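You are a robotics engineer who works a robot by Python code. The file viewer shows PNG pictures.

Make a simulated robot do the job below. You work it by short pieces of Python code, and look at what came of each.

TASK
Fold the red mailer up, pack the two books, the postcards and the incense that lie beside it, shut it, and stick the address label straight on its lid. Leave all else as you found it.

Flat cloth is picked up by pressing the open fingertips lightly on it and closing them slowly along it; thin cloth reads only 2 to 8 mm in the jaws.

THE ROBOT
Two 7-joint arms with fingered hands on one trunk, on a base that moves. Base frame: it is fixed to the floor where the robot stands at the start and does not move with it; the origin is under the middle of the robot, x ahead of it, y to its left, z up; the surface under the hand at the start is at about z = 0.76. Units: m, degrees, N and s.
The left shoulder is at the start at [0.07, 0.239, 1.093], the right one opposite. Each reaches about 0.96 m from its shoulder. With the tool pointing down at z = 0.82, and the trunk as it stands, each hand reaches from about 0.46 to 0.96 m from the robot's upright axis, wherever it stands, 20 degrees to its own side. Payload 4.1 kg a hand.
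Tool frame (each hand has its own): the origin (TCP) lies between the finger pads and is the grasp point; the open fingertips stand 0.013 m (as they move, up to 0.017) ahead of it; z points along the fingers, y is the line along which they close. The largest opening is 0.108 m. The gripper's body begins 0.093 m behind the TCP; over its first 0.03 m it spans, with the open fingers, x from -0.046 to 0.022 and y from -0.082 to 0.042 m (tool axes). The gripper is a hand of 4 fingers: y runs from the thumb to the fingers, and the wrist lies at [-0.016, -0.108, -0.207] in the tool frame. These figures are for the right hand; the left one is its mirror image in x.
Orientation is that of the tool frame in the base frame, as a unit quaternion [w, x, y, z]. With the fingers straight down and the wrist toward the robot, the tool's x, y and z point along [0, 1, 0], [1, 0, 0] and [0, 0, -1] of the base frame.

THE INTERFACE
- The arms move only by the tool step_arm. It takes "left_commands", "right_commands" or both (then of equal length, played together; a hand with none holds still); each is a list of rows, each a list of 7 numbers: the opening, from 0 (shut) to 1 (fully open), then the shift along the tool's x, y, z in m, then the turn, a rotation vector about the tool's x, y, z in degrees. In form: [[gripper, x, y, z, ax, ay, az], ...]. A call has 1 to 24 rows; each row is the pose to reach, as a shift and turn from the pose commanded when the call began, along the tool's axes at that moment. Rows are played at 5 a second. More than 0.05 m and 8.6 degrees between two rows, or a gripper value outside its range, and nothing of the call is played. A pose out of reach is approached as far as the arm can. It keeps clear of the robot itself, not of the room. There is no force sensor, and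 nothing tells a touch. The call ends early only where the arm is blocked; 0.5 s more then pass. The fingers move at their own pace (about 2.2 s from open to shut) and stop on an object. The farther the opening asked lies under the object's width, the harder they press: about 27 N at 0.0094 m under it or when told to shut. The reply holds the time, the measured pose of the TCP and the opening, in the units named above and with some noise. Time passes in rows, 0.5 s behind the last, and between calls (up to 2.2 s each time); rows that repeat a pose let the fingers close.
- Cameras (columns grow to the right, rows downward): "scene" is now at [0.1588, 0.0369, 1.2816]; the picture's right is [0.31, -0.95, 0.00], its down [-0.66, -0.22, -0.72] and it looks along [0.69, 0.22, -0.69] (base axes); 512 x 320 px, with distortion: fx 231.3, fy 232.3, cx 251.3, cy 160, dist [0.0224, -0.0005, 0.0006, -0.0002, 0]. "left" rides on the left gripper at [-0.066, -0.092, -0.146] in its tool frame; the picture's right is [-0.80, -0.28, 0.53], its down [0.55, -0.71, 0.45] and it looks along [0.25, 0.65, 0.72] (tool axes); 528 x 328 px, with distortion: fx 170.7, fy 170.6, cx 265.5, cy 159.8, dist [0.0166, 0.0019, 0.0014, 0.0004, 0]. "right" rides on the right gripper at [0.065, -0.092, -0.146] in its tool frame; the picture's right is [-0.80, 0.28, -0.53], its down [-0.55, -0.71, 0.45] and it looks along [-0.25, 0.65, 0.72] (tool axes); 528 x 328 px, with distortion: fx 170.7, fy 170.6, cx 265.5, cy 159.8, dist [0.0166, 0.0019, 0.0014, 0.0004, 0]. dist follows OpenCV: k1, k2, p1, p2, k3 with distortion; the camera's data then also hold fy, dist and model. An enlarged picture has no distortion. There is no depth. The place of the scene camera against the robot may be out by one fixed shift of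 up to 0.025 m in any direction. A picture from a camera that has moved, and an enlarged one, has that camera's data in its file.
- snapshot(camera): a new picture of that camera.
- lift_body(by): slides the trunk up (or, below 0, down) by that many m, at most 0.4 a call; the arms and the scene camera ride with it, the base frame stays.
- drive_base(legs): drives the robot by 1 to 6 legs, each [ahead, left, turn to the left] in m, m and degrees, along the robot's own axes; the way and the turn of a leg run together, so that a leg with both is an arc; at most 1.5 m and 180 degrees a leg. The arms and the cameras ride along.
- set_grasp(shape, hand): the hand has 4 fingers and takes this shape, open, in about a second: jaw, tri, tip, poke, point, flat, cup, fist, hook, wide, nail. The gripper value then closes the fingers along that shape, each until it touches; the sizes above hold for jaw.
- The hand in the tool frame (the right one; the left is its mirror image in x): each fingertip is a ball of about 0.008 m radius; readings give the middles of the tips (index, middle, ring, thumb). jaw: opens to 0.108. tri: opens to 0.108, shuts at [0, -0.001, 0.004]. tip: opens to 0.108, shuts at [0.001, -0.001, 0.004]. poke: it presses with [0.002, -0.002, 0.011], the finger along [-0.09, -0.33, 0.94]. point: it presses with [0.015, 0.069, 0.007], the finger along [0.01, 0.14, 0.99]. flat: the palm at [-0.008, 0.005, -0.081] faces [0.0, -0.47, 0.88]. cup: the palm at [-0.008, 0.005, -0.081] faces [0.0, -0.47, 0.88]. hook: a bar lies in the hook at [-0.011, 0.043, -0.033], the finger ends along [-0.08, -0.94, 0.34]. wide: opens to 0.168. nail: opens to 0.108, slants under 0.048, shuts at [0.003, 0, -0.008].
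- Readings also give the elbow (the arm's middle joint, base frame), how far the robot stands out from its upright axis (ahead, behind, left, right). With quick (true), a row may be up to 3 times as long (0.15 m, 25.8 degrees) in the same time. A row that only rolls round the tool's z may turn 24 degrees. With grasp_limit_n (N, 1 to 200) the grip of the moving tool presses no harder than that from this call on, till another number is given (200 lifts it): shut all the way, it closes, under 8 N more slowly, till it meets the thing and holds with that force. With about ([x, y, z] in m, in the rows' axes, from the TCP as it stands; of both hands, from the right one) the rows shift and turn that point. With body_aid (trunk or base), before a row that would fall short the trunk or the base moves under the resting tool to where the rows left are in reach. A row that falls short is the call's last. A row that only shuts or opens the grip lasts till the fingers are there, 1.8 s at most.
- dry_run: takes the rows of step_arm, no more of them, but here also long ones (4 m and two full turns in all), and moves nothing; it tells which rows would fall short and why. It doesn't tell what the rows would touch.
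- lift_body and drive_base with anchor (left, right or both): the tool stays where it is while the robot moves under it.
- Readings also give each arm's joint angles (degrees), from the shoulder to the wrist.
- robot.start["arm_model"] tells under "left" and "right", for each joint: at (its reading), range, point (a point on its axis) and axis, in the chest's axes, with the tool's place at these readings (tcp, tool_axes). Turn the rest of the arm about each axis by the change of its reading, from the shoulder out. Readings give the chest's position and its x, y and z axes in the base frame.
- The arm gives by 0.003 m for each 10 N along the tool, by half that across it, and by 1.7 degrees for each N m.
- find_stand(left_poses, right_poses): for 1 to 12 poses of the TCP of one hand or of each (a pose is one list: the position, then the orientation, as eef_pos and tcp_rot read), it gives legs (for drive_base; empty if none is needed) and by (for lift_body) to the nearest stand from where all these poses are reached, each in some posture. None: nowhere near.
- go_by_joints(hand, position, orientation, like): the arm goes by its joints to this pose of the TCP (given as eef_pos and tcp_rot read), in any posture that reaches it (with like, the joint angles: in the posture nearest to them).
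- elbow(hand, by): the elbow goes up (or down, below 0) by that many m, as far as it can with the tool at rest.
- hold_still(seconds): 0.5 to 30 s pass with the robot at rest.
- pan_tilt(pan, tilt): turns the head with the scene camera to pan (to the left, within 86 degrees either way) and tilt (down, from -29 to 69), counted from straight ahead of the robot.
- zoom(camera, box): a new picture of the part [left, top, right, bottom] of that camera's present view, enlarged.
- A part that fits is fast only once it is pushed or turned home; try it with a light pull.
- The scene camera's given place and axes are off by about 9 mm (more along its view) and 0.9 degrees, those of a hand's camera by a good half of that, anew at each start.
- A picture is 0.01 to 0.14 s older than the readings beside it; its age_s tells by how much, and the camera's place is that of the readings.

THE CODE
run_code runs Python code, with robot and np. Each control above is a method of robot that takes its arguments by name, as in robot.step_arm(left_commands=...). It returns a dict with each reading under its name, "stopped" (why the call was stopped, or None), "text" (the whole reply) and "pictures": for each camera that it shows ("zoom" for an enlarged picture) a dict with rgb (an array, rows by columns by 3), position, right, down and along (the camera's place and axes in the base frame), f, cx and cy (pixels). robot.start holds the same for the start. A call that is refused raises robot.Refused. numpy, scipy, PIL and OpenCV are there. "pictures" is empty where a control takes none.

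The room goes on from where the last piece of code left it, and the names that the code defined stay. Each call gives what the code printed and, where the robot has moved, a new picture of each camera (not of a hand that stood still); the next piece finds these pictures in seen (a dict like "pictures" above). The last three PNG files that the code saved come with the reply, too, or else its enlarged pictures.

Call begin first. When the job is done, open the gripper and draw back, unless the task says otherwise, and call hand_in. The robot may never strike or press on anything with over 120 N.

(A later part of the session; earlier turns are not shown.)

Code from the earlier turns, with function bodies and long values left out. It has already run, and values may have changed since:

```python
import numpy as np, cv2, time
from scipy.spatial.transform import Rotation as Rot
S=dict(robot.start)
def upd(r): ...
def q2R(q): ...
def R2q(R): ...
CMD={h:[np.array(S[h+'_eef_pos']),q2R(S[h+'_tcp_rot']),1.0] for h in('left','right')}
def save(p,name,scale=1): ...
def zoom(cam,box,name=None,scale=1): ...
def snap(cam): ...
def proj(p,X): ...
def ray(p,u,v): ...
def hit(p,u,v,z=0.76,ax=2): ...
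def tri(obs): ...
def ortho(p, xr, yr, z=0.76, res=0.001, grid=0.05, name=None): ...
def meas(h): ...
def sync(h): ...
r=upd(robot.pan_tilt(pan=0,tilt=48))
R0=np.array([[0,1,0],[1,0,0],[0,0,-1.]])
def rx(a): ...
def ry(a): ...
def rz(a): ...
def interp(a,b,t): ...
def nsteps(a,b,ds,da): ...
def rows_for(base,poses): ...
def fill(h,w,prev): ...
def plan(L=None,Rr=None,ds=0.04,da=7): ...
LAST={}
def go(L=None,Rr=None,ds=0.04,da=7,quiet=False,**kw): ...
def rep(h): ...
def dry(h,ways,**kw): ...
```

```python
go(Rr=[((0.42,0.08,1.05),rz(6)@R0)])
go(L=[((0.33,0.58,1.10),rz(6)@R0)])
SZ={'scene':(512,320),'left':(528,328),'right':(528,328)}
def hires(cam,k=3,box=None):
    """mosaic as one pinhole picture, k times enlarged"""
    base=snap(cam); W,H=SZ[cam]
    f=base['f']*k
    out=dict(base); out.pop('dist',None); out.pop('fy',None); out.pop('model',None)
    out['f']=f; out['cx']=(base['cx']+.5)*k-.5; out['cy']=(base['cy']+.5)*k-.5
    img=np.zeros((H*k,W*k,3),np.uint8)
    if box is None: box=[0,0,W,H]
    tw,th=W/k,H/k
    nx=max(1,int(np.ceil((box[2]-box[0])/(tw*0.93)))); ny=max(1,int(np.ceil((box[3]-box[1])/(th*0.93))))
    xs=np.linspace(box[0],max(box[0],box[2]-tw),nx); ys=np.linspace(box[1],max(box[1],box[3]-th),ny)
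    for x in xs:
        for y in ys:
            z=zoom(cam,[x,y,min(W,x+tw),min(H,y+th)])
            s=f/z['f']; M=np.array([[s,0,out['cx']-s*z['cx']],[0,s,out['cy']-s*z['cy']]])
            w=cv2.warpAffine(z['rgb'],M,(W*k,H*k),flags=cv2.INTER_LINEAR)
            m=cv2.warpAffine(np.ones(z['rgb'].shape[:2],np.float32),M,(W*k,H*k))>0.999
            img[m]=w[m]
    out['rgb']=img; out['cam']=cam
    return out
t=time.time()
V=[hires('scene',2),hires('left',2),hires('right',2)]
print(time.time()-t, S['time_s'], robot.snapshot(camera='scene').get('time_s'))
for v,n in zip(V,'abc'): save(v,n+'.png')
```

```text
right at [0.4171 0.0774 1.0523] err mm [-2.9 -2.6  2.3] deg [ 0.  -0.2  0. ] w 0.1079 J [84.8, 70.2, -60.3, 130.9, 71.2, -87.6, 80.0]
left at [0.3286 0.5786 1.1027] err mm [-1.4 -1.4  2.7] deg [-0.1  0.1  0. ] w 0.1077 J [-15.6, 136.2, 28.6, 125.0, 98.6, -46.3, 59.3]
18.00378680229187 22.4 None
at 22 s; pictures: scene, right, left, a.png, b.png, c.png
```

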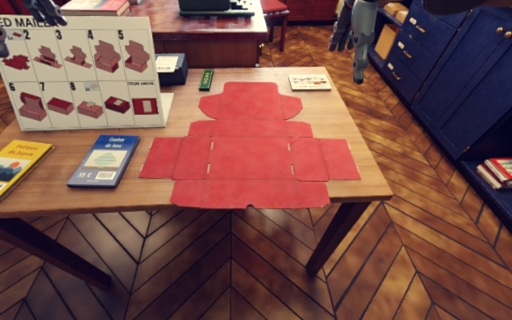

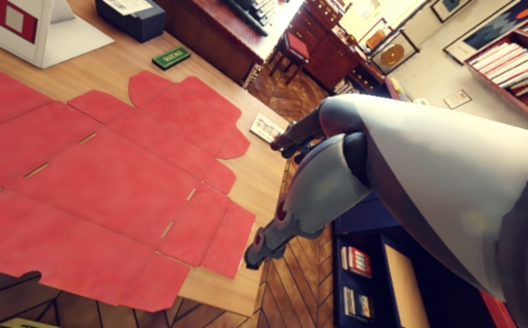

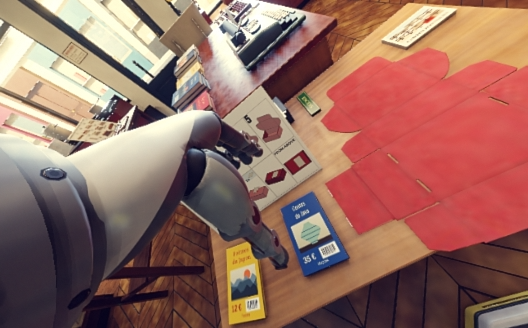

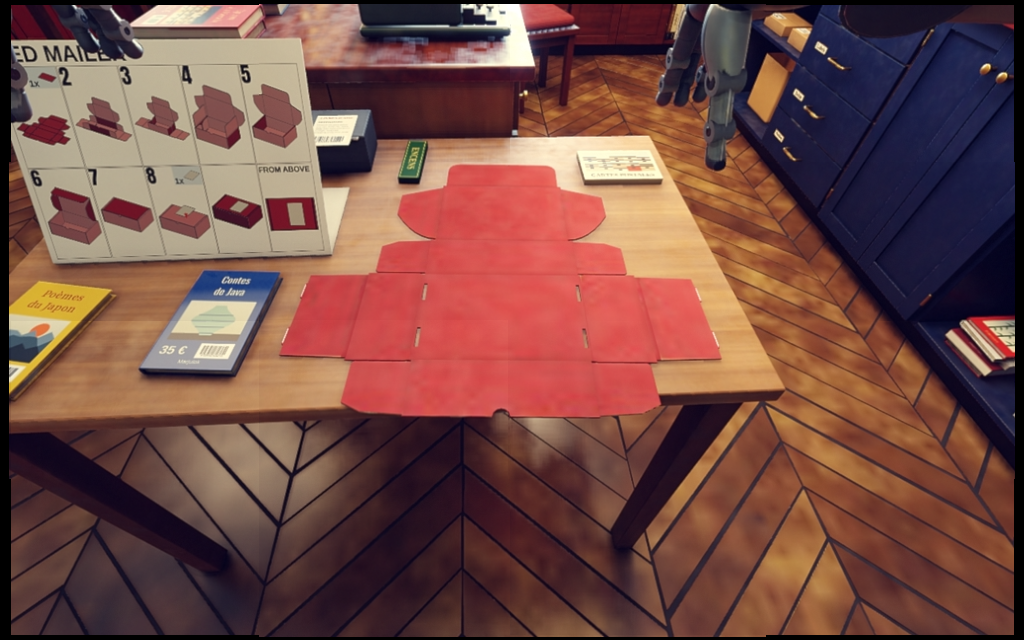

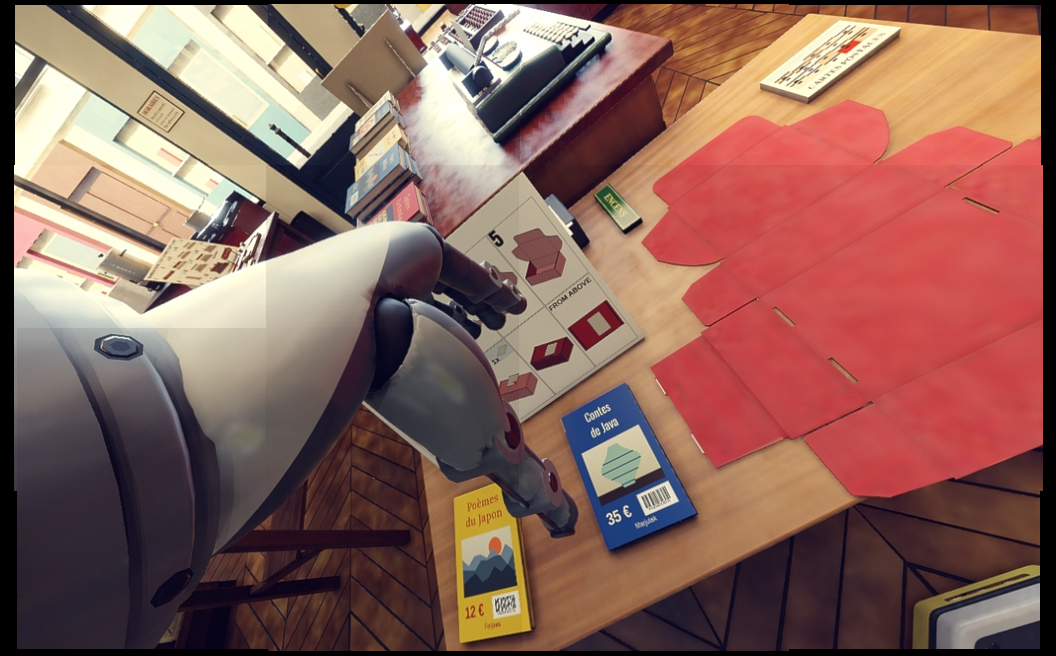

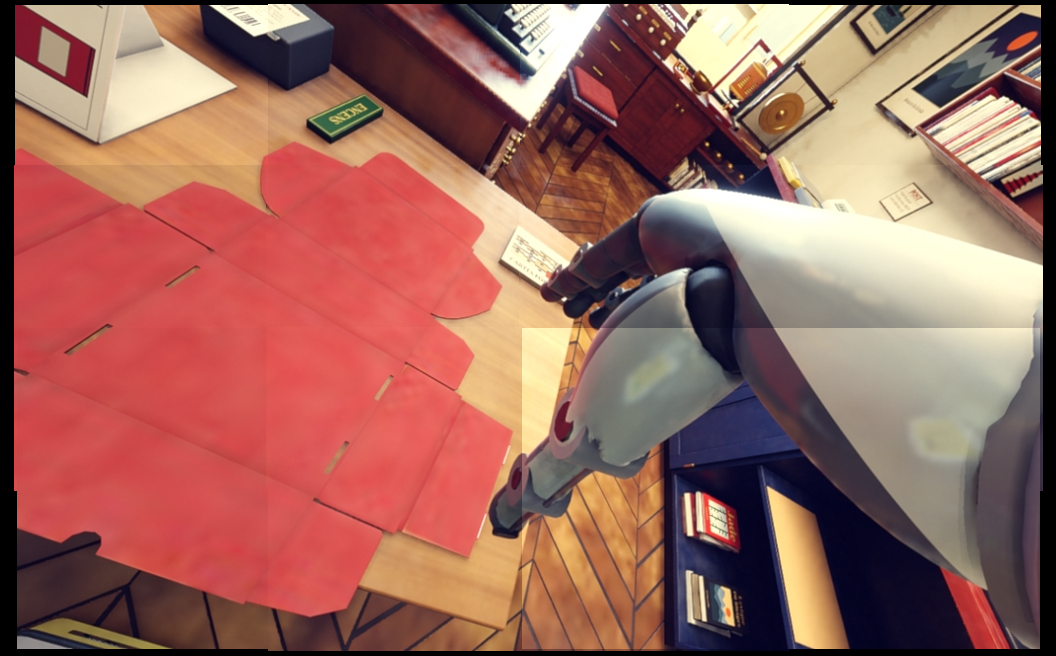

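```python
def settle(*hs):
    upd(robot.hold_still(seconds=0.5))
    for h in hs: sync(h)
settle('left','right')
for p,R in [((0.45,0.16,0.93),rz(6)@R0),((0.55,0.12,0.98),rz(-25)@R0),((0.45,0.20,1.0),rz(45)@R0),((0.42,0.15,0.92),rz(20)@ry(-25)@R0)]:
    go(Rr=[(p,R)]); settle('right'); V.append(hires('right',2,[0,0,300,328]))
go(Rr=[((0.45,0.0,1.05),rz(6)@R0)])
for p,R in [((0.40,0.42,0.95),rz(6)@R0),((0.45,0.36,1.0),rz(35)@R0),((0.42,0.40,1.0),rz(-40)@R0),((0.40,0.42,0.92),rz(-10)@ry(-25)@R0)]:
    go(L=[(p,R)]); settle('left'); V.append(hires('left',2,[228,0,528,328]))
go(L=[((0.38,0.60,1.08),rz(6)@R0)])
for pan,tilt in[(25,40),(-20,55)]:
    upd(robot.pan_tilt(pan=pan,tilt=tilt)); settle(); V.append(hires('scene',2))
upd(robot.pan_tilt(pan=0,tilt=45))
ims=[cv2.resize(ortho(v,[0.2,1.0],[-0.15,0.8],grid=0),None,fx=.35,fy=.35) for v in V]
ims+= [ims[0]*0]*(15-len(ims))
save(np.vstack([np.hstack(ims[i:i+5]) for i in(0,5,10)]),'a.png')
```

```text
right at [0.45   0.1622 0.9314] err mm [0.  2.2 1.4] deg [ 0.  -0.2  0.1] w 0.1079 J [77.0, 53.3, -70.0, 123.8, 51.9, -86.3, 87.3]
right at [0.5515 0.1212 0.9797] err mm [ 1.5  1.2 -0.3] deg [0.1 0.2 0.2] w 0.1079 J [84.1, 47.4, -69.4, 101.2, 57.5, -98.3, 98.3]
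right at [0.4507 0.1992 1.0015] err mm [ 0.7 -0.8  1.5] deg [-0.1  0.   0.1] w 0.1079 J [81.2, 55.7, -62.1, 117.2, 73.2, -68.1, 43.2]
right at [0.4186 0.1502 0.918 ] err mm [-1.4  0.2 -2. ] deg [-0.1 -0.2  0.1] w 0.1079 J [54.7, 57.6, -66.5, 136.8, 10.0, -76.1, 81.5]
right at [ 0.449  -0.0014  1.0509] err mm [-1.  -1.4  0.9] deg [ 0.2 -0.1 -0.2] w 0.1079 J [75.8, 77.1, -53.3, 126.1, 71.6, -83.3, 67.7]
left at [0.3892 0.4504 0.9772] err mm [-10.8  30.4  27.2] deg [0.1 0.2 0. ] w 0.1077 J [-65.4, 146.5, 69.2, 124.7, 66.2, -56.9, 89.7]
left at [0.3878 0.4488 0.9776] err mm [-62.2  88.8 -22.4] deg [ -0.1   0.1 -29. ] w 0.1077 J [-65.5, 146.5, 69.1, 124.6, 66.1, -56.6, 89.7]
left at [0.4022 0.4276 0.9899] err mm [-17.8  27.6 -10.1] deg [-0.5 -0.1 23.2] w 0.1077 J [-66.3, 146.2, 71.3, 119.6, 75.3, -42.9, 61.7]
left at [0.4023 0.4232 0.9418] err mm [ 2.3  3.2 21.8] deg [ 1.9  7.4 -2.1] w 0.1077 J [-67.0, 146.2, 52.1, 126.1, 16.8, -38.2, 111.5]
left at [0.3787 0.599  1.0795] err mm [-1.3 -1.  -0.5] deg [-0.4  0.1 -0.2] w 0.1077 J [-32.2, 136.4, 39.8, 116.5, 94.9, -45.5, 56.8]
at 48 s; pictures: scene, right, left, a.png
```

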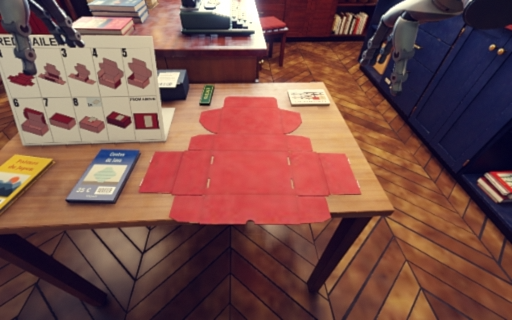

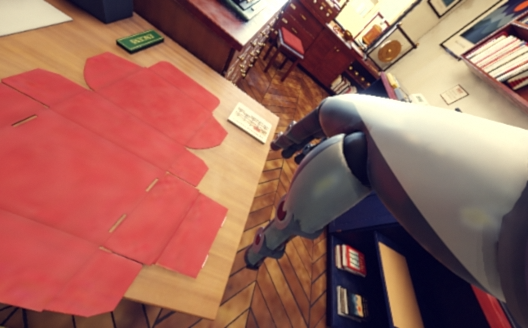

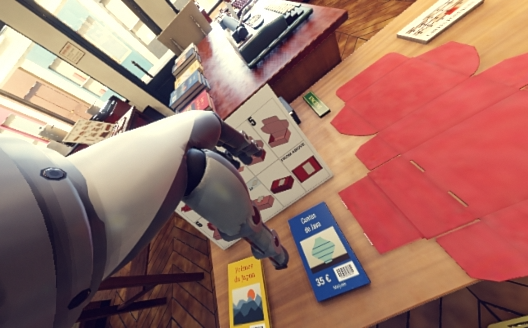

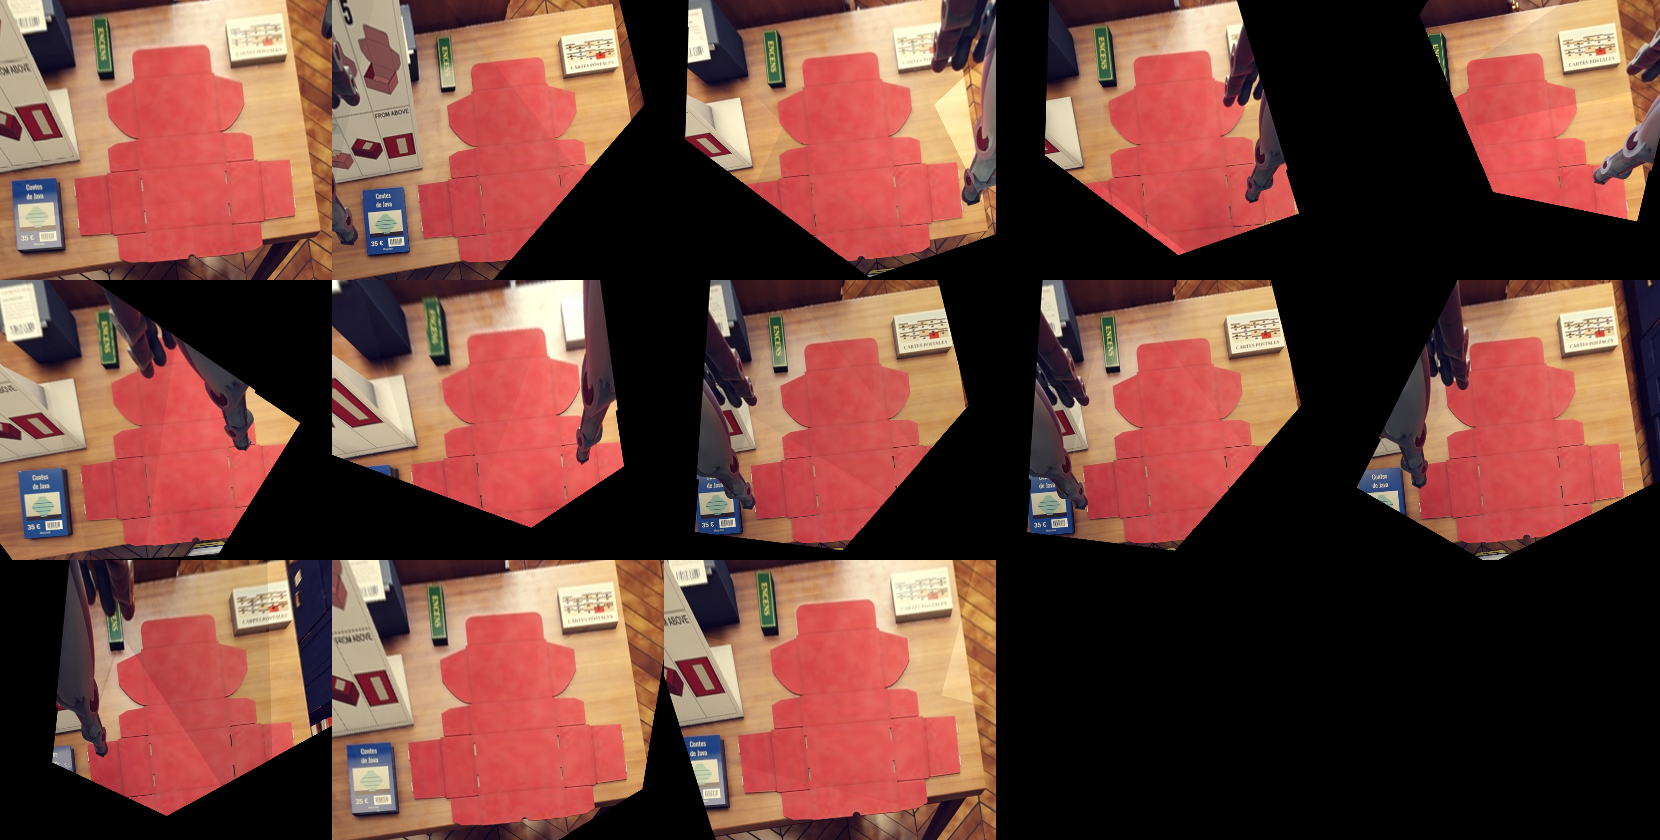

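```python
from scipy.optimize import least_squares
CAL={c:np.zeros(6) for c in SZ}; SHIFT=np.zeros(3)
def corr(p,cal=None,shift=None):
    """camera data with the calibration put in"""
    cam=p['cam']; c=CAL[cam] if cal is None else cal
    R=np.stack([p['right'],p['down'],p['along']],1); U,_,Vt=np.linalg.svd(R); R=U@Vt
    q=dict(p); q['position']=np.array(p['position'])+R@c[:3]
    if cam=='scene': q['position']=q['position']+(SHIFT if shift is None else shift)
    R2=R@Rot.from_rotvec(c[3:]).as_matrix(); q['right'],q['down'],q['along']=R2.T
    return q
XR=[0.18,1.02];YR=[-0.15,0.85]
def feat(im):
    im=im.astype(np.float32); return cv2.GaussianBlur(np.log(im[...,1]+20)*1.0+0*im[...,0],(0,0),1.0)
def match_all(zt,win,thr=0.8):
    O=[ortho(corr(v),XR,YR,z=zt,grid=0) for v in V]; F=[feat(o) for o in O]
    ref=11; o=O[ref]
    red=((o[...,0].astype(int)>1.8*o[...,1])&(o[...,0]>140)).astype(np.uint8)
    n,lab,st,_=cv2.connectedComponentsWithStats(red); m=(lab==1+np.argmax(st[1:,4])).astype(np.uint8)
    m=cv2.dilate(m,np.ones((9,9)))
    pts=cv2.goodFeaturesToTrack(F[ref],70,0.01,14,mask=m,blockSize=7)[:,0].astype(int)
    obs=[];H=16
    for j,(c,r_) in enumerate(pts):
        T=F[ref][r_-H:r_+H+1,c-H:c+H+1]
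        for i,f in enumerate(F):
            r0,c0=max(0,r_-H-win),max(0,c-H-win)
            res=cv2.matchTemplate(f[r0:r_+H+win+1,c0:c+H+win+1],T,cv2.TM_CCOEFF_NORMED)
            _,mx,_,(a,b)=cv2.minMaxLoc(res)
            if mx<thr or not(0<a<res.shape[1]-1 and 0<b<res.shape[0]-1): continue
            da=0.5*(res[b,a-1]-res[b,a+1])/(res[b,a-1]-2*mx+res[b,a+1]); db=0.5*(res[b-1,a]-res[b+1,a])/(res[b-1,a]-2*mx+res[b+1,a])
            X=np.array([XR[1]-(r0+b+db+H)*0.001,YR[1]-(c0+a+da+H)*0.001,zt])
            obs.append((i,j,proj(corr(V[i]),X)[0]))
    P=np.array([[XR[1]-r_*.001,YR[1]-c*.001,zt] for c,r_ in pts])
    return P,obs
def ba(P,obs,fs):
    global SHIFT
    cams=list(SZ); I=np.array([o[0] for o in obs]);J=np.array([o[1] for o in obs]);UV=np.array([o[2] for o in obs])
    nv=len(V)
    def fun(x):
        cal={c:x[6*k:6*k+6] for k,c in enumerate(cams)}; sh=x[18:21]; zt=x[21]; X=x[22:].reshape(-1,3)
        r=np.zeros_like(UV)
        for i,v in enumerate(V):
            s=I==i
            if s.any(): r[s]=proj(corr(v,cal[v['cam']],sh),X[J[s]])-UV[s]
        pri=np.concatenate([x[0:3]/.009,x[3:6]/.015,x[6:9]/.004,x[9:12]/.008,x[12:15]/.004,x[15:18]/.008,sh/.015,(X[:,2]-zt)/0.005,(X-P)[:,:2].ravel()/.1])
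        return np.concatenate([r.ravel(),pri*0.7])
    x0=np.concatenate([CAL[c] for c in cams]+[SHIFT,[P[0,2]],P.ravel()])
    s=least_squares(fun,x0,loss='cauchy',f_scale=fs,x_scale=0.01,max_nfev=40); x=s.x
    for k,c in enumerate(cams): CAL[c]=x[6*k:6*k+6].copy()
    SHIFT=x[18:21].copy(); r=np.linalg.norm(s.fun[:2*len(obs)].reshape(-1,2),axis=1)
    print(len(obs),'median px',np.median(r),'zt',x[21]); print({c:(np.round(CAL[c][:3]*1000,1),np.round(np.degrees(CAL[c][3:]),2)) for c in cams},SHIFT)
    print([np.round(np.median(r[I==i]),1) if (I==i).any() else None for i in range(nv)])
    return x[21],x[22:].reshape(-1,3),np.bincount(J[r<2],minlength=len(P))
P,obs=match_all(0.765,45,0.85); zt,X,cnt=ba(P,obs,4)
P,obs=match_all(zt,10,0.85); zt,X,cnt=ba(P,obs,1.5)
```

```text
453 median px 0.7231386229860945 zt 0.7619110460866589
{'scene': (array([5.5, 4.6, 8.2]), array([-0.54,  0.36, -0.71])), 'left': (array([-6.3,  0.2, -8.2]), array([-0.27,  0.78, -0.08])), 'right': (array([1.1, 5.4, 4. ]), array([-0.31, -0.6 , -0.17]))} [ 0.0038 -0.0067 -0.0049]
[np.float64(0.3), np.float64(1.1), np.float64(1.1), np.float64(1.1), np.float64(0.9), np.float64(1.5), np.float64(0.9), np.float64(0.8), np.float64(1.4), np.float64(0.5), np.float64(0.9), np.float64(0.3), np.float64(0.4)]
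430 median px 0.5240498407340239 zt 0.7632556179813995
{'scene': (array([5.6, 3.9, 8.3]), array([-0.57,  0.28, -0.75])), 'left': (array([-7.8, -0.2, -8.5]), array([-0.21,  0.87, -0.09])), 'right': (array([2.7, 5.3, 3.8]), array([-0.23, -0.66, -0.24]))} [ 0.0037 -0.0084 -0.0038]
[np.float64(0.3), np.float64(0.6), np.float64(0.9), np.float64(0.7), np.float64(0.6), np.float64(1.0), np.float64(1.1), np.float64(0.4), np.float64(1.1), np.float64(0.4), np.float64(1.0), np.float64(0.2), np.float64(0.3)]
at 48 s; pictures: none, as the robot has not moved
```

```python
im=ortho(corr(V[11]),[0.2,0.95],[-0.1,0.75],z=0.762,res=0.0007)
for x,c in zip(X,cnt):
    if c>=4:
        u,v=int((0.75-x[1])/.0007),int((0.95-x[0])/.0007); cv2.circle(im,(u,v),2,(0,0,255),-1); cv2.putText(im,'%.0f'%((x[2]-.76)*1000),(u+3,v-3),0,0.45,(0,0,0),1)
save(im,'a.png')
```

```text
at 48 s; pictures: a.png
```

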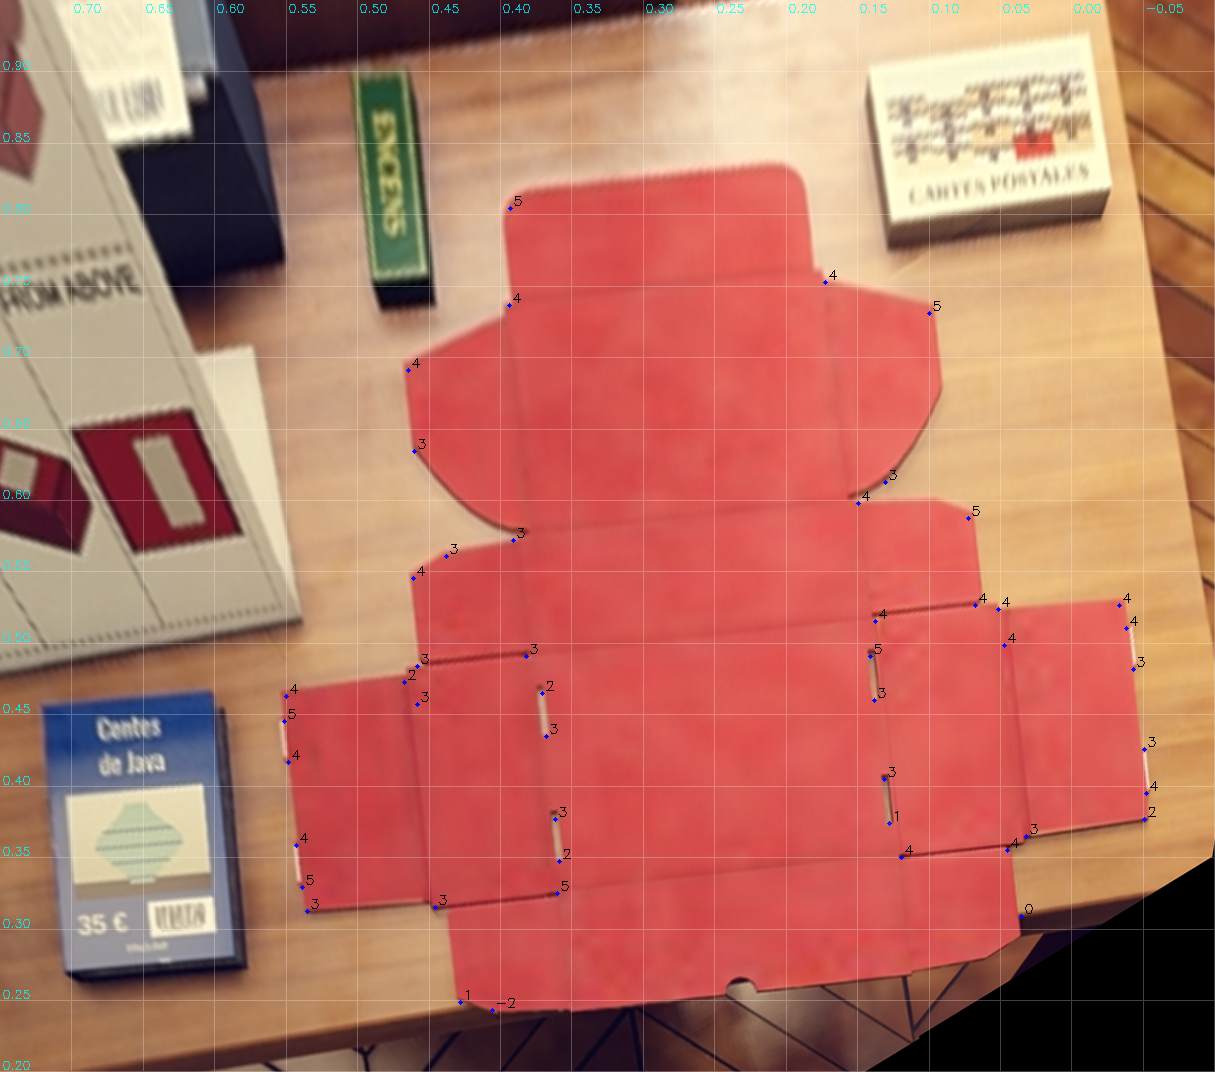

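```python
class Fr:
    def __init__(s,x,y,a,z=0.76): s.o=np.array([x,y,z]); s.a=a; s.R=rz(a)
    def w(s,*p):
        p=np.array(p[0] if len(p)==1 else p,float); return p@s.R.T+s.o
    def l(s,P): return (np.array(P)-s.o)@s.R
B=Fr(0.4225,0.251,6.4)
def orthoF(p,F,ur,vr,h=0.003,res=0.0006,grid=0.02,name=None):
    us=np.arange(ur[1],ur[0],-res); vs=np.arange(vr[1],vr[0],-res)
    Vv,U=np.meshgrid(vs,us); P=F.w(np.stack([U.ravel(),Vv.ravel(),np.full(U.size,h)],-1))
    uv=np.nan_to_num(proj(p,P),nan=-10).reshape(*U.shape,2).astype(np.float32)
    im=np.ascontiguousarray(cv2.remap(p['rgb'],uv[...,0],uv[...,1],cv2.INTER_CUBIC))
    if grid:
        ov=im.copy(); lab=[]
        for x in np.arange(np.ceil(ur[0]/grid)*grid,ur[1],grid):
            r_=int(round((ur[1]-x)/res)); cv2.line(ov,(0,r_),(im.shape[1],r_),(255,255,255),1); lab.append(('%d'%round(x*1000),(2,r_+4)))
        for y in np.arange(np.ceil(vr[0]/grid)*grid,vr[1],grid):
            c=int(round((vr[1]-y)/res)); cv2.line(ov,(c,0),(c,im.shape[0]),(255,255,255),1); lab.append(('%d'%round(y*1000),(c-12,12)))
        im=cv2.addWeighted(im,0.85,ov,0.15,0)
        for t,xy in lab: cv2.putText(im,t,xy,0,0.35,(0,0,0),3); cv2.putText(im,t,xy,0,0.35,(0,255,255),1)
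    if name: save(im,name)
    return im
upd(robot.lift_body(by=0.15)); upd(robot.pan_tilt(pan=0,tilt=52)); settle('left','right')
s0=snap('scene'); s0['cam']='scene'
uv=proj(corr(s0),B.w(np.array([[-.19,.33,0],[-.19,-.33,0],[.44,.33,0],[.44,-.33,0]])))
hs=hires('scene',5,[uv[:,0].min(),uv[:,1].min(),uv[:,0].max(),uv[:,1].max()])
orthoF(corr(hs),B,[-0.2,0.12],[-0.33,0.33],res=0.0005,name='a.png')
orthoF(corr(hs),B,[0.06,0.44],[-0.33,0.33],res=0.0005,name='b.png')
```

```text
at 52 s; pictures: scene, right, left, a.png, b.png
```

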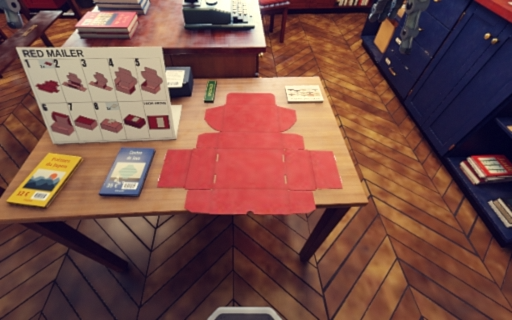

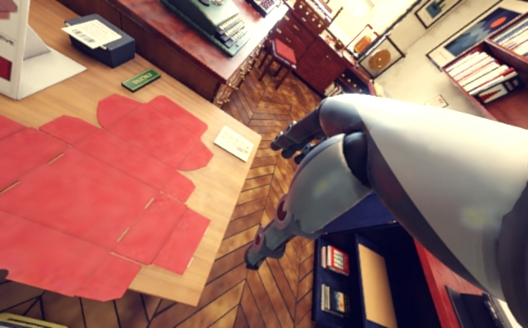

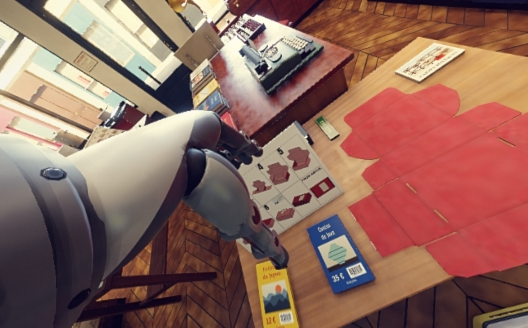

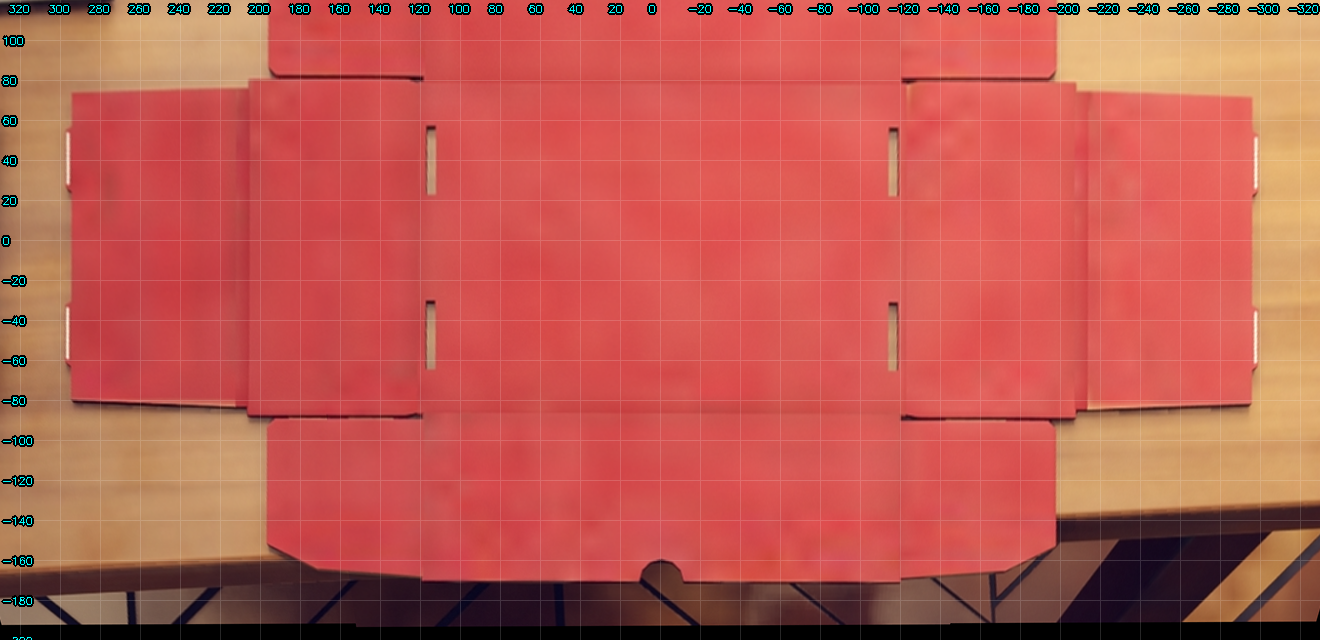

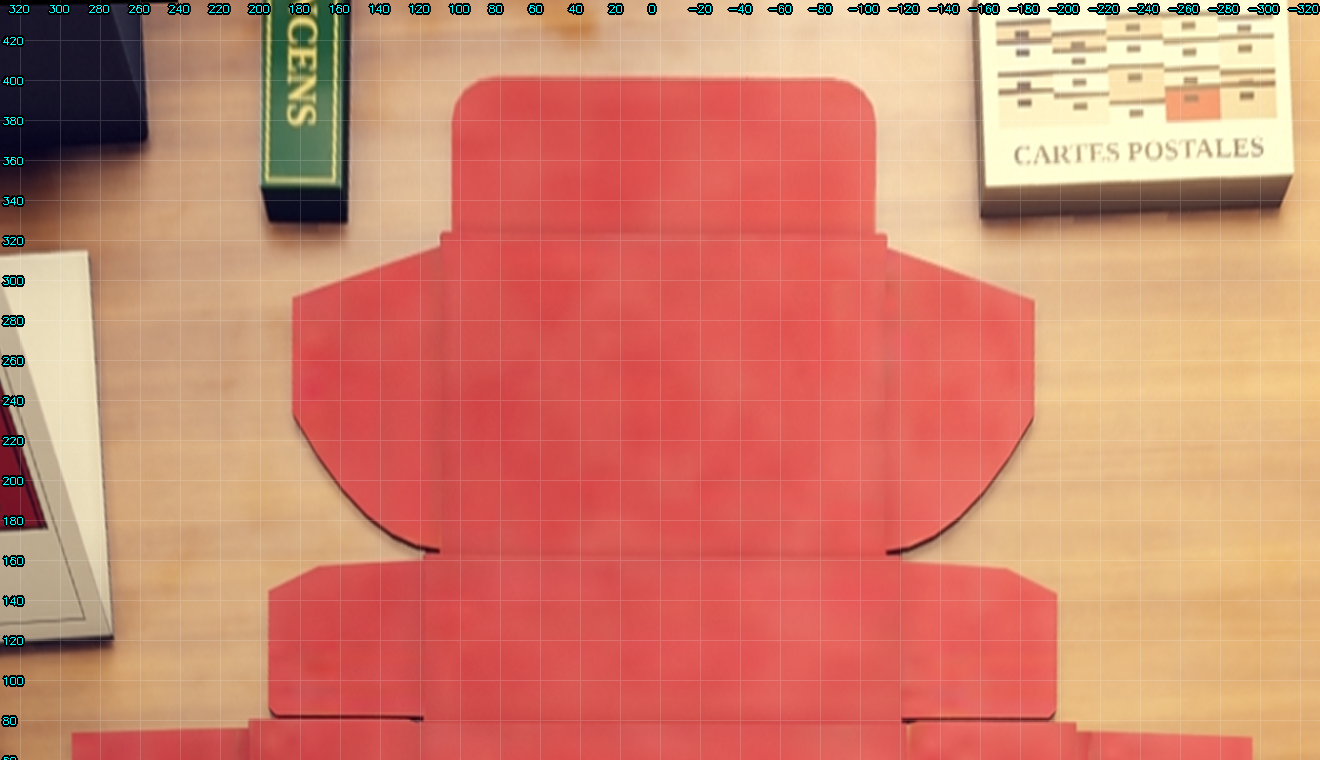

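```python
B=Fr(*B.w(-0.0035,-0.001,0)[:2],6.35)
AM=robot.start['arm_model']
def fk(h,q):
    m=AM[h]; R=np.eye(3); t=np.zeros(3); pts=[];axs=[]
    for i in range(7):
        a=np.array(m['axis'][i]);a/=np.linalg.norm(a); p=np.array(m['point'][i])
        pts.append(R@p+t); axs.append(R@a)
        Ri=Rot.from_rotvec(a*np.radians(q[i]-m['at'][i])).as_matrix()
        t=R@(p-Ri@p)+t; R=R@Ri
    return R@np.array(m['tcp'])+t, R@np.array(m['tool_axes']).T, np.array(pts),np.array(axs)
def chest(): return np.array(S['chest position']),np.array(S['chest axes']).T
def fkw(h,q):
    c,C=chest(); p,R,pts,_=fk(h,q); return C@p+c,C@R,pts@C.T+c
for h in('left','right'):
    p,R,pts=fkw(h,S[h+'_joint angles']); print(p,S[h+'_eef_pos'],np.round(R-meas(h)[1],2).max(),pts[3],S[h+'_elbow'])
r=upd(robot.go_by_joints(hand='left',position=[0.36,0.55,1.2],orientation=R2q(rz(6)@R0),like=S['right_joint angles']))
settle('left','right'); rep('left')
```

```text
[0.3741 0.5957 1.2337] [0.3785, 0.5993, 1.2314] 0.0 [-0.0549  0.7153  1.4962] [-0.0555, 0.7193, 1.4956]
[ 0.4451 -0.003   1.2009] [0.4493, -0.0004, 1.1989] 0.0 [ 0.1685 -0.3163  1.3169] [0.1663, -0.3163, 1.3169]
left at [0.3602 0.5501 1.2005] err mm [0. 0. 0.] deg [0. 0. 0.] w 0.1077 J [69.5, 81.9, -46.3, 131.2, 73.5, -83.6, 67.0]
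at 56 s; pictures: scene, left
```

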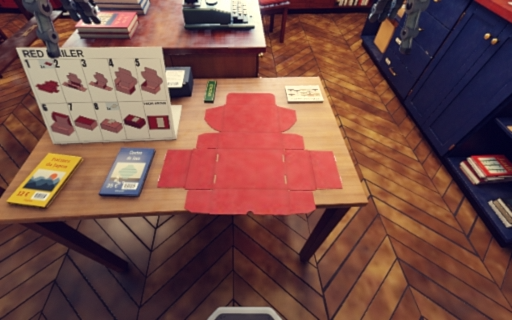

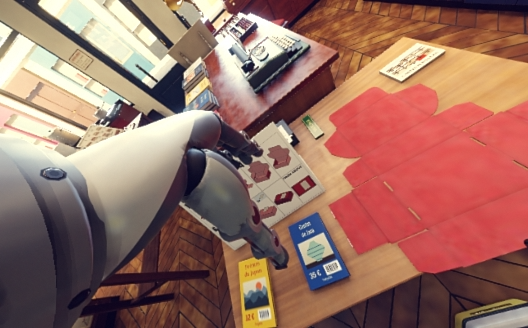

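```python
go(Rr=[((0.42,0.17,1.10),B.R@rz(80)@R0)])
upd(robot.pan_tilt(pan=-5,tilt=32)); settle('right')
def sc(cam='scene'):
    p=snap(cam); p['cam']=cam; return corr(p)
def zc(cam,box):
    p=zoom(cam,box); p['cam']=cam; return corr(p)
def look(cam,X,rad,name=None,scale=2):
    """enlarged view centred on X, showing +-rad m across"""
    p=sc(cam); W,H=SZ[cam]; u,v=proj(p,X)[0]; d=np.dot(np.array(X)-p['position'],p['along'])
    w=min(W,max(W/6,2*rad*p['f']/d)); h=w*H/W
    x0=np.clip(u-w/2,0,W-w); y0=np.clip(v-h/2,0,H-h)
    z=zc(cam,[x0,y0,x0+w,y0+h])
    if name: save(z,name,scale)
    return z
ims=[]
for shp,g in[('jaw',1),('jaw',0),('nail',1),('nail',0.4),('nail',0.2),('nail',0),('poke',1),('point',1),('flat',1),('hook',1),('tip',0.3),('wide',1)]:
    if S['right_shape']!=shp: upd(robot.set_grasp(shape=shp,hand='right'))
    go(Rr=[(None,None,g)]*3,quiet=True)
    z=look('scene',CMD['right'][0]+[0,0,0.05],0.17); im=z['rgb'].copy(); cv2.putText(im,'%s %.1f'%(shp,g),(5,20),0,0.7,(0,255,0),2); ims.append(im)
    print(shp,g,S['right_grip_width'],S['right_fingertips'])
save(np.vstack([np.hstack(ims[i:i+3]) for i in(0,3,6,9)]),'a.png')
```

```text
right at [0.4221 0.169  1.1005] err mm [ 2.1 -1.   0.5] deg [-0.2  0.  -0.1] w 0.1079 J [70.3, 56.4, -52.2, 112.4, 98.5, -66.3, -11.9]
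jaw 1 0.1079 [[0.0087, 0.0613, 0.0037], [-0.0089, 0.0625, 0.0044], [-0.0276, 0.062, 0.0003], [-0.0075, -0.0612, 0.0026]]
jaw 0 0.0 [[0.0105, 0.004, 0.0041], [-0.009, 0.0012, 0.0029], [-0.0268, 0.0046, 0.0001], [0.0021, -0.0023, 0.0012]]
nail 1 0.1004 [[0.0004, 0.0612, 0.0028], [-0.0097, -0.0041, -0.0509], [-0.0271, -0.0082, -0.0592], [-0.0072, -0.0608, 0.0025]]
nail 0.4 0.0437 [[-0.0001, 0.0291, -0.0072], [-0.0097, -0.0041, -0.0509], [-0.0272, -0.0073, -0.0604], [-0.0018, -0.0304, -0.0088]]
nail 0.2 0.0206 [[0.0019, 0.0189, -0.0064], [-0.0097, -0.0041, -0.0509], [-0.0272, -0.0073, -0.0604], [0.0002, -0.0192, -0.0095]]
nail 0 0.0003 [[0.0045, 0.0043, -0.0077], [-0.0105, -0.0038, -0.0577], [-0.0274, -0.007, -0.0655], [0.0025, -0.0048, -0.0097]]
poke 1 0.0003 [[0.0033, 0.0, 0.0035], [-0.0102, -0.0038, -0.0506], [-0.0272, -0.0077, -0.0603], [0.0061, -0.0032, -0.0439]]
point 1 0.1035 [[0.0151, 0.0677, -0.0009], [-0.0105, -0.0083, -0.0614], [-0.0268, -0.011, -0.0681], [0.011, 0.0355, -0.0297]]
flat 1 0.1035 [[0.0126, 0.1049, -0.0268], [-0.0126, 0.1135, -0.0209], [-0.0352, 0.1053, -0.0252], [0.0144, 0.0536, -0.0304]]
hook 1 0.0403 [[0.009, 0.0512, -0.0133], [-0.0107, 0.0391, -0.0112], [-0.0309, 0.0338, -0.0171], [0.0115, 0.0441, -0.0207]]
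tip 0.3 0.0342 [[0.0001, 0.0238, 0.0033], [-0.0091, -0.0041, -0.0512], [-0.027, -0.008, -0.0594], [-0.002, -0.0253, 0.0027]]
wide 1 0.1657 [[0.008, 0.0926, -0.019], [-0.0093, 0.0924, -0.0191], [-0.0283, 0.0917, -0.0229], [-0.01, -0.0904, -0.0158]]
at 89 s; pictures: scene, right, a.png
```

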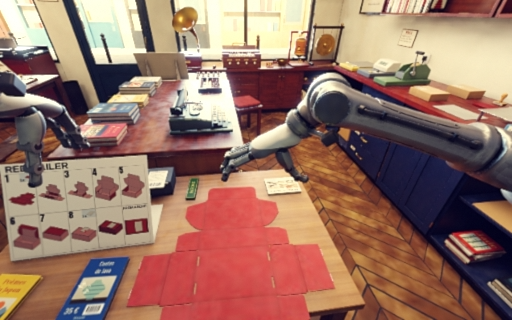

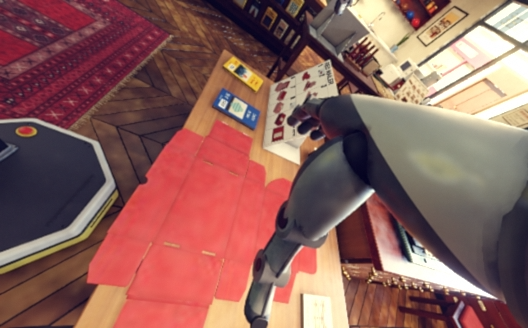

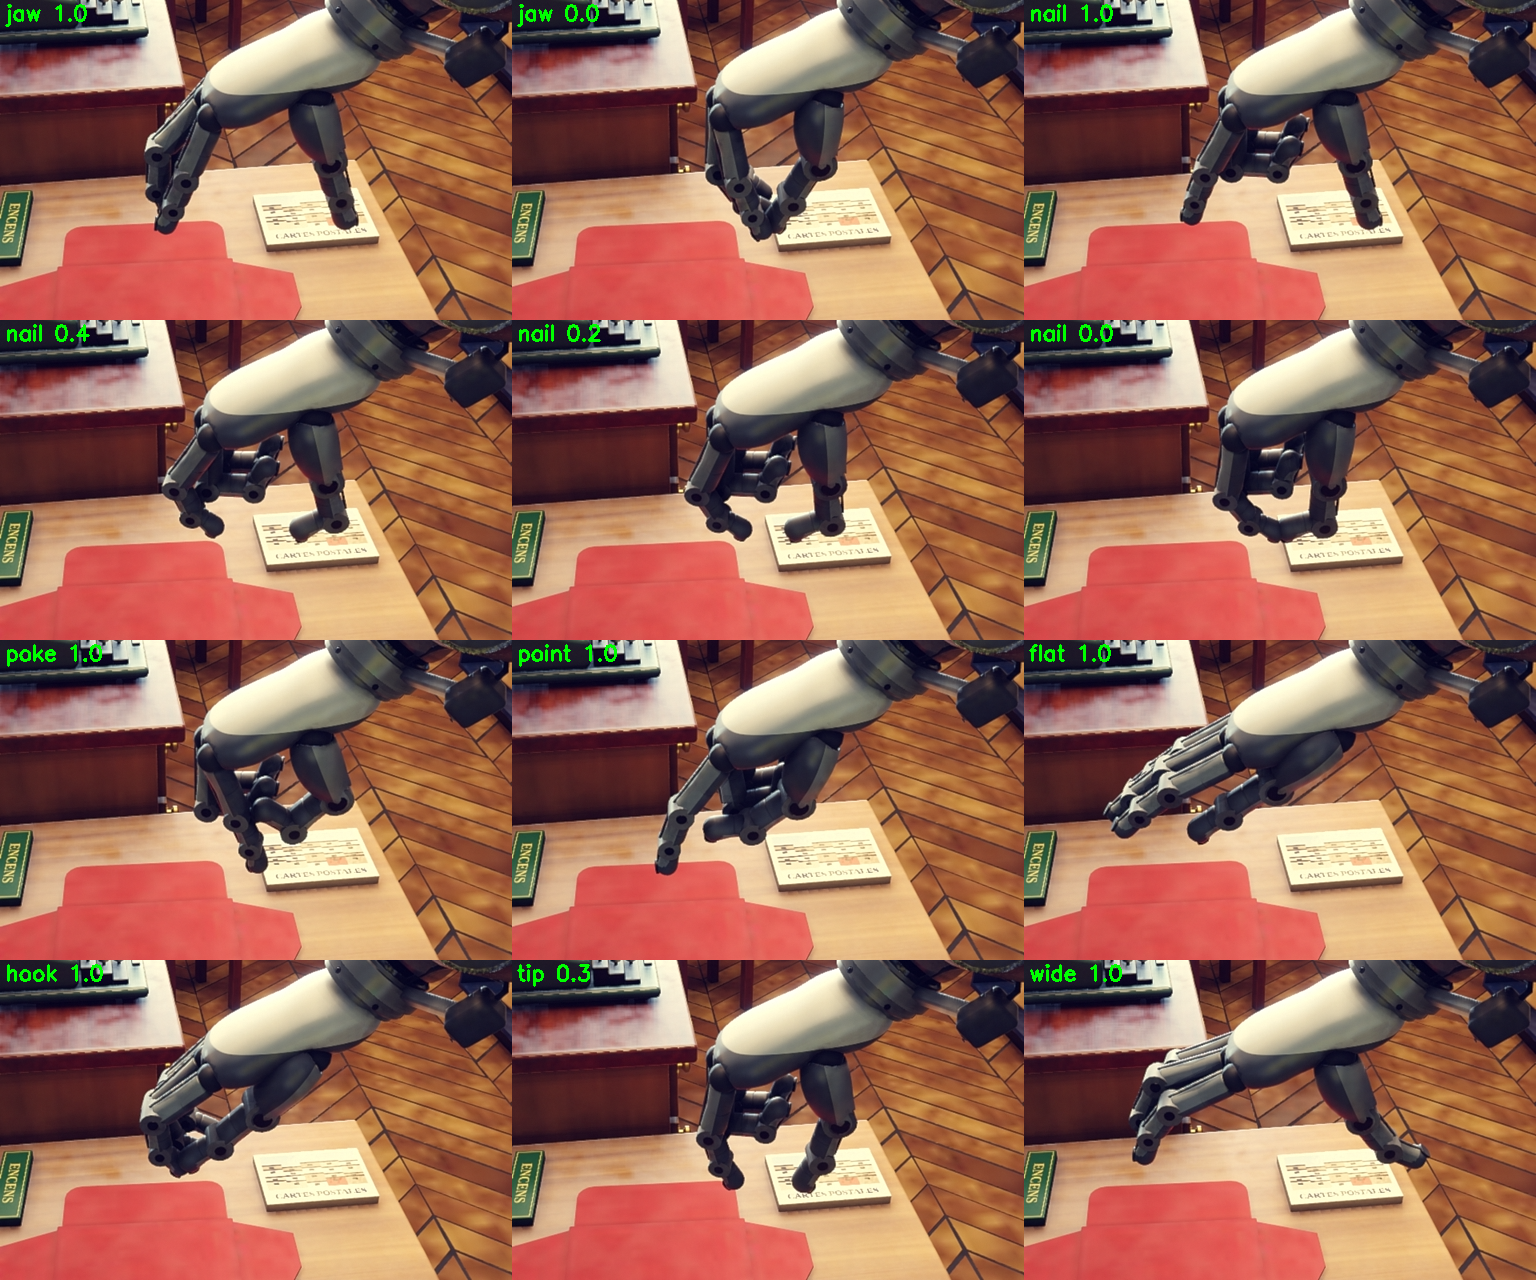

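```python
upd(robot.set_grasp(shape='nail',hand='right'))
go(Rr=[((0.40,0.24,1.33),B.R@rz(90)@R0,0.42)]*1+[(None,None,0.42)]*3)
upd(robot.pan_tilt(pan=-5,tilt=10)); settle('right')
def tw(h,p):
    P,R=meas(h); return np.array(p)@R.T+P
def toolview(cam,h,name,xr=0.0,yr=(-.07,.07),zr=(-.06,.02),res=0.00015):
    z=look(cam,tw(h,[0,(yr[0]+yr[1])/2,(zr[0]+zr[1])/2]),(yr[1]-yr[0])*0.6)
    ys=np.arange(yr[1],yr[0],-res); zs=np.arange(zr[0],zr[1],res); Y,Z=np.meshgrid(ys,zs)
    P=tw(h,np.stack([np.full(Y.size,xr),Y.ravel(),Z.ravel()],-1)); uv=proj(z,P).reshape(*Y.shape,2).astype(np.float32)
    im=np.ascontiguousarray(cv2.remap(z['rgb'],uv[...,0],uv[...,1],cv2.INTER_CUBIC))
    for y in np.arange(yr[0],yr[1],0.01):
        c=int((yr[1]-y)/res); cv2.line(im,(c,0),(c,15),(0,255,0),1); cv2.putText(im,'%d'%round(y*1000),(c,28),0,0.4,(0,255,0),1)
    for zz in np.arange(zr[0],zr[1],0.01):
        c=int((zz-zr[0])/res); cv2.line(im,(0,c),(15,c),(0,255,0),1); cv2.putText(im,'%d'%round(zz*1000),(18,c),0,0.4,(0,255,0),1)
    for t in S[h+'_fingertips']:
        cv2.circle(im,(int((yr[1]-t[1])/res),int((t[2]-zr[0])/res)),int(0.008/res),(0,255,255),1)
    save(im,name)
toolview('scene','right','a.png'); print(S['right_fingertips'])
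look('right',tw('right',[0,0,-0.01]),0.06,'b.png')
```

```text
right at [0.398  0.2392 1.3307] err mm [-2.  -0.8  0.7] deg [0.1 0.1 0.1] w 0.0452 J [94.9, 46.7, -43.9, 93.1, 116.4, -85.6, -13.9]
[[0.0011, 0.0306, -0.0072], [-0.0105, -0.0037, -0.0511], [-0.0267, -0.0072, -0.0603], [-0.003, -0.0312, -0.0089]]
at 94 s; pictures: scene, right, a.png, b.png
```

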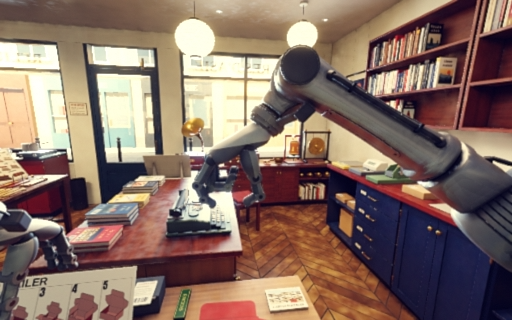

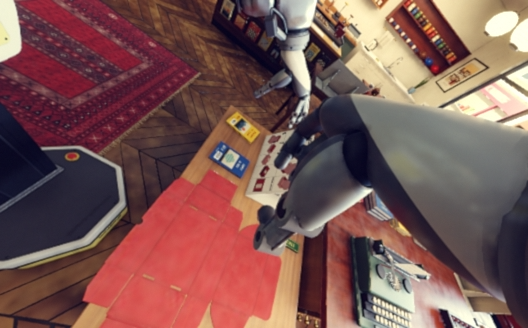

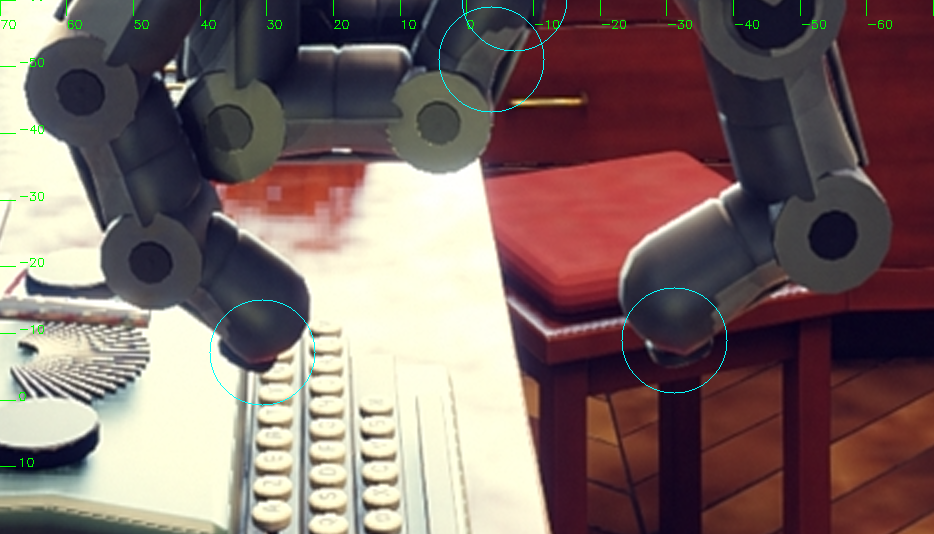

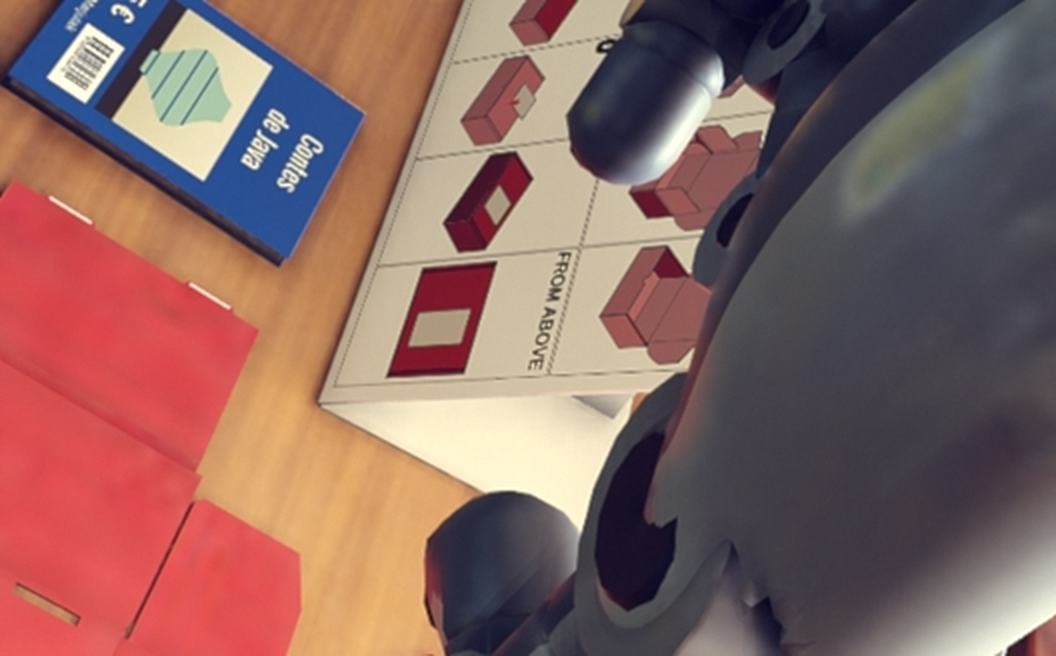

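```python
def mm(*p): return np.array(p[0] if len(p)==1 else p,float)/1000
def Bw(u,v,h): return B.w(mm(u,v,h))
def Bl(P): return B.l(P)*1000
def ori(yaw=0,pitch=0,roll=0):
    """yaw: direction of tool y from +u; pitch>0: fingers point forward (along tool y); roll about that heading"""
    return B.R@rz(yaw)@rx(roll)@ry(-pitch)@R0
def tips(h): return Bl(tw(h,np.array(S[h+'_fingertips'])))
go(Rr=[(Bw(-20,-250,400),ori(20))])
upd(robot.pan_tilt(pan=0,tilt=52))
go(L=[(Bw(30,60,150),ori(-50),0.6)]); settle('left','right')
go(L=[(Bw(30,60,30),None)]); 
for h in range(22,9,-2):
    go(L=[(Bw(30,60,h),None)],quiet=True); upd(robot.hold_still(seconds=0.5))
    print(h,np.round(Bl(S['left_eef_pos']),1),np.round(tips('left')[:,2],1),np.round(np.array(S['left_fingertips'])[:,1]*1000,1))
```

```text
right at [0.428  0.0001 1.1595] err mm [ 1.1  1.2 -0.5] deg [ 0.4  0.2 -0. ] w 0.0452 J [68.1, 82.6, -53.7, 129.7, 74.8, -66.1, 48.3]
left at [0.4401 0.3154 0.9072] err mm [-2.2  2.8 -2.8] deg [ 0.7 -0.1 -0.1] w 0.0608 J [57.5, 43.7, -68.8, 107.9, 50.7, -53.7, 29.8]
left at [0.4428 0.3115 0.7904] err mm [ 0.5 -1.1  0.4] deg [ 0. -0.  0.] w 0.0641 J [49.9, 37.1, -73.1, 95.6, 42.6, -44.0, 26.8]
22 [31.6 59.8 23. ] [19.1 18.6 22.8 19.8] [ 40.2  40.2  39.7 -39.8]
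20 [31.5 59.  20.7] [16.9 16.4 20.5 17.4] [ 40.2  40.2  39.7 -39.8]
18 [32.6 59.8 17.9] [14.1 13.6 17.7 14.6] [ 40.2  40.2  39.7 -39.8]
16 [32.  58.1 17.8] [14.  13.5 17.6 14.5] [ 40.2  40.2  39.7 -39.8]
14 [32.4 58.6 15.7] [12.  11.5 15.7 12.3] [ 40.2  40.2  39.7 -39.8]
12 [32.5 57.9 16.4] [13.  12.5 16.6 12.7] [ 40.2  39.9  39.7 -39.8]
10 [32.5 57.5 16.3] [12.9 12.8 16.7 12.6] [ 40.2  41.   39.7 -39.8]
at 110 s; pictures: scene, right, left
```

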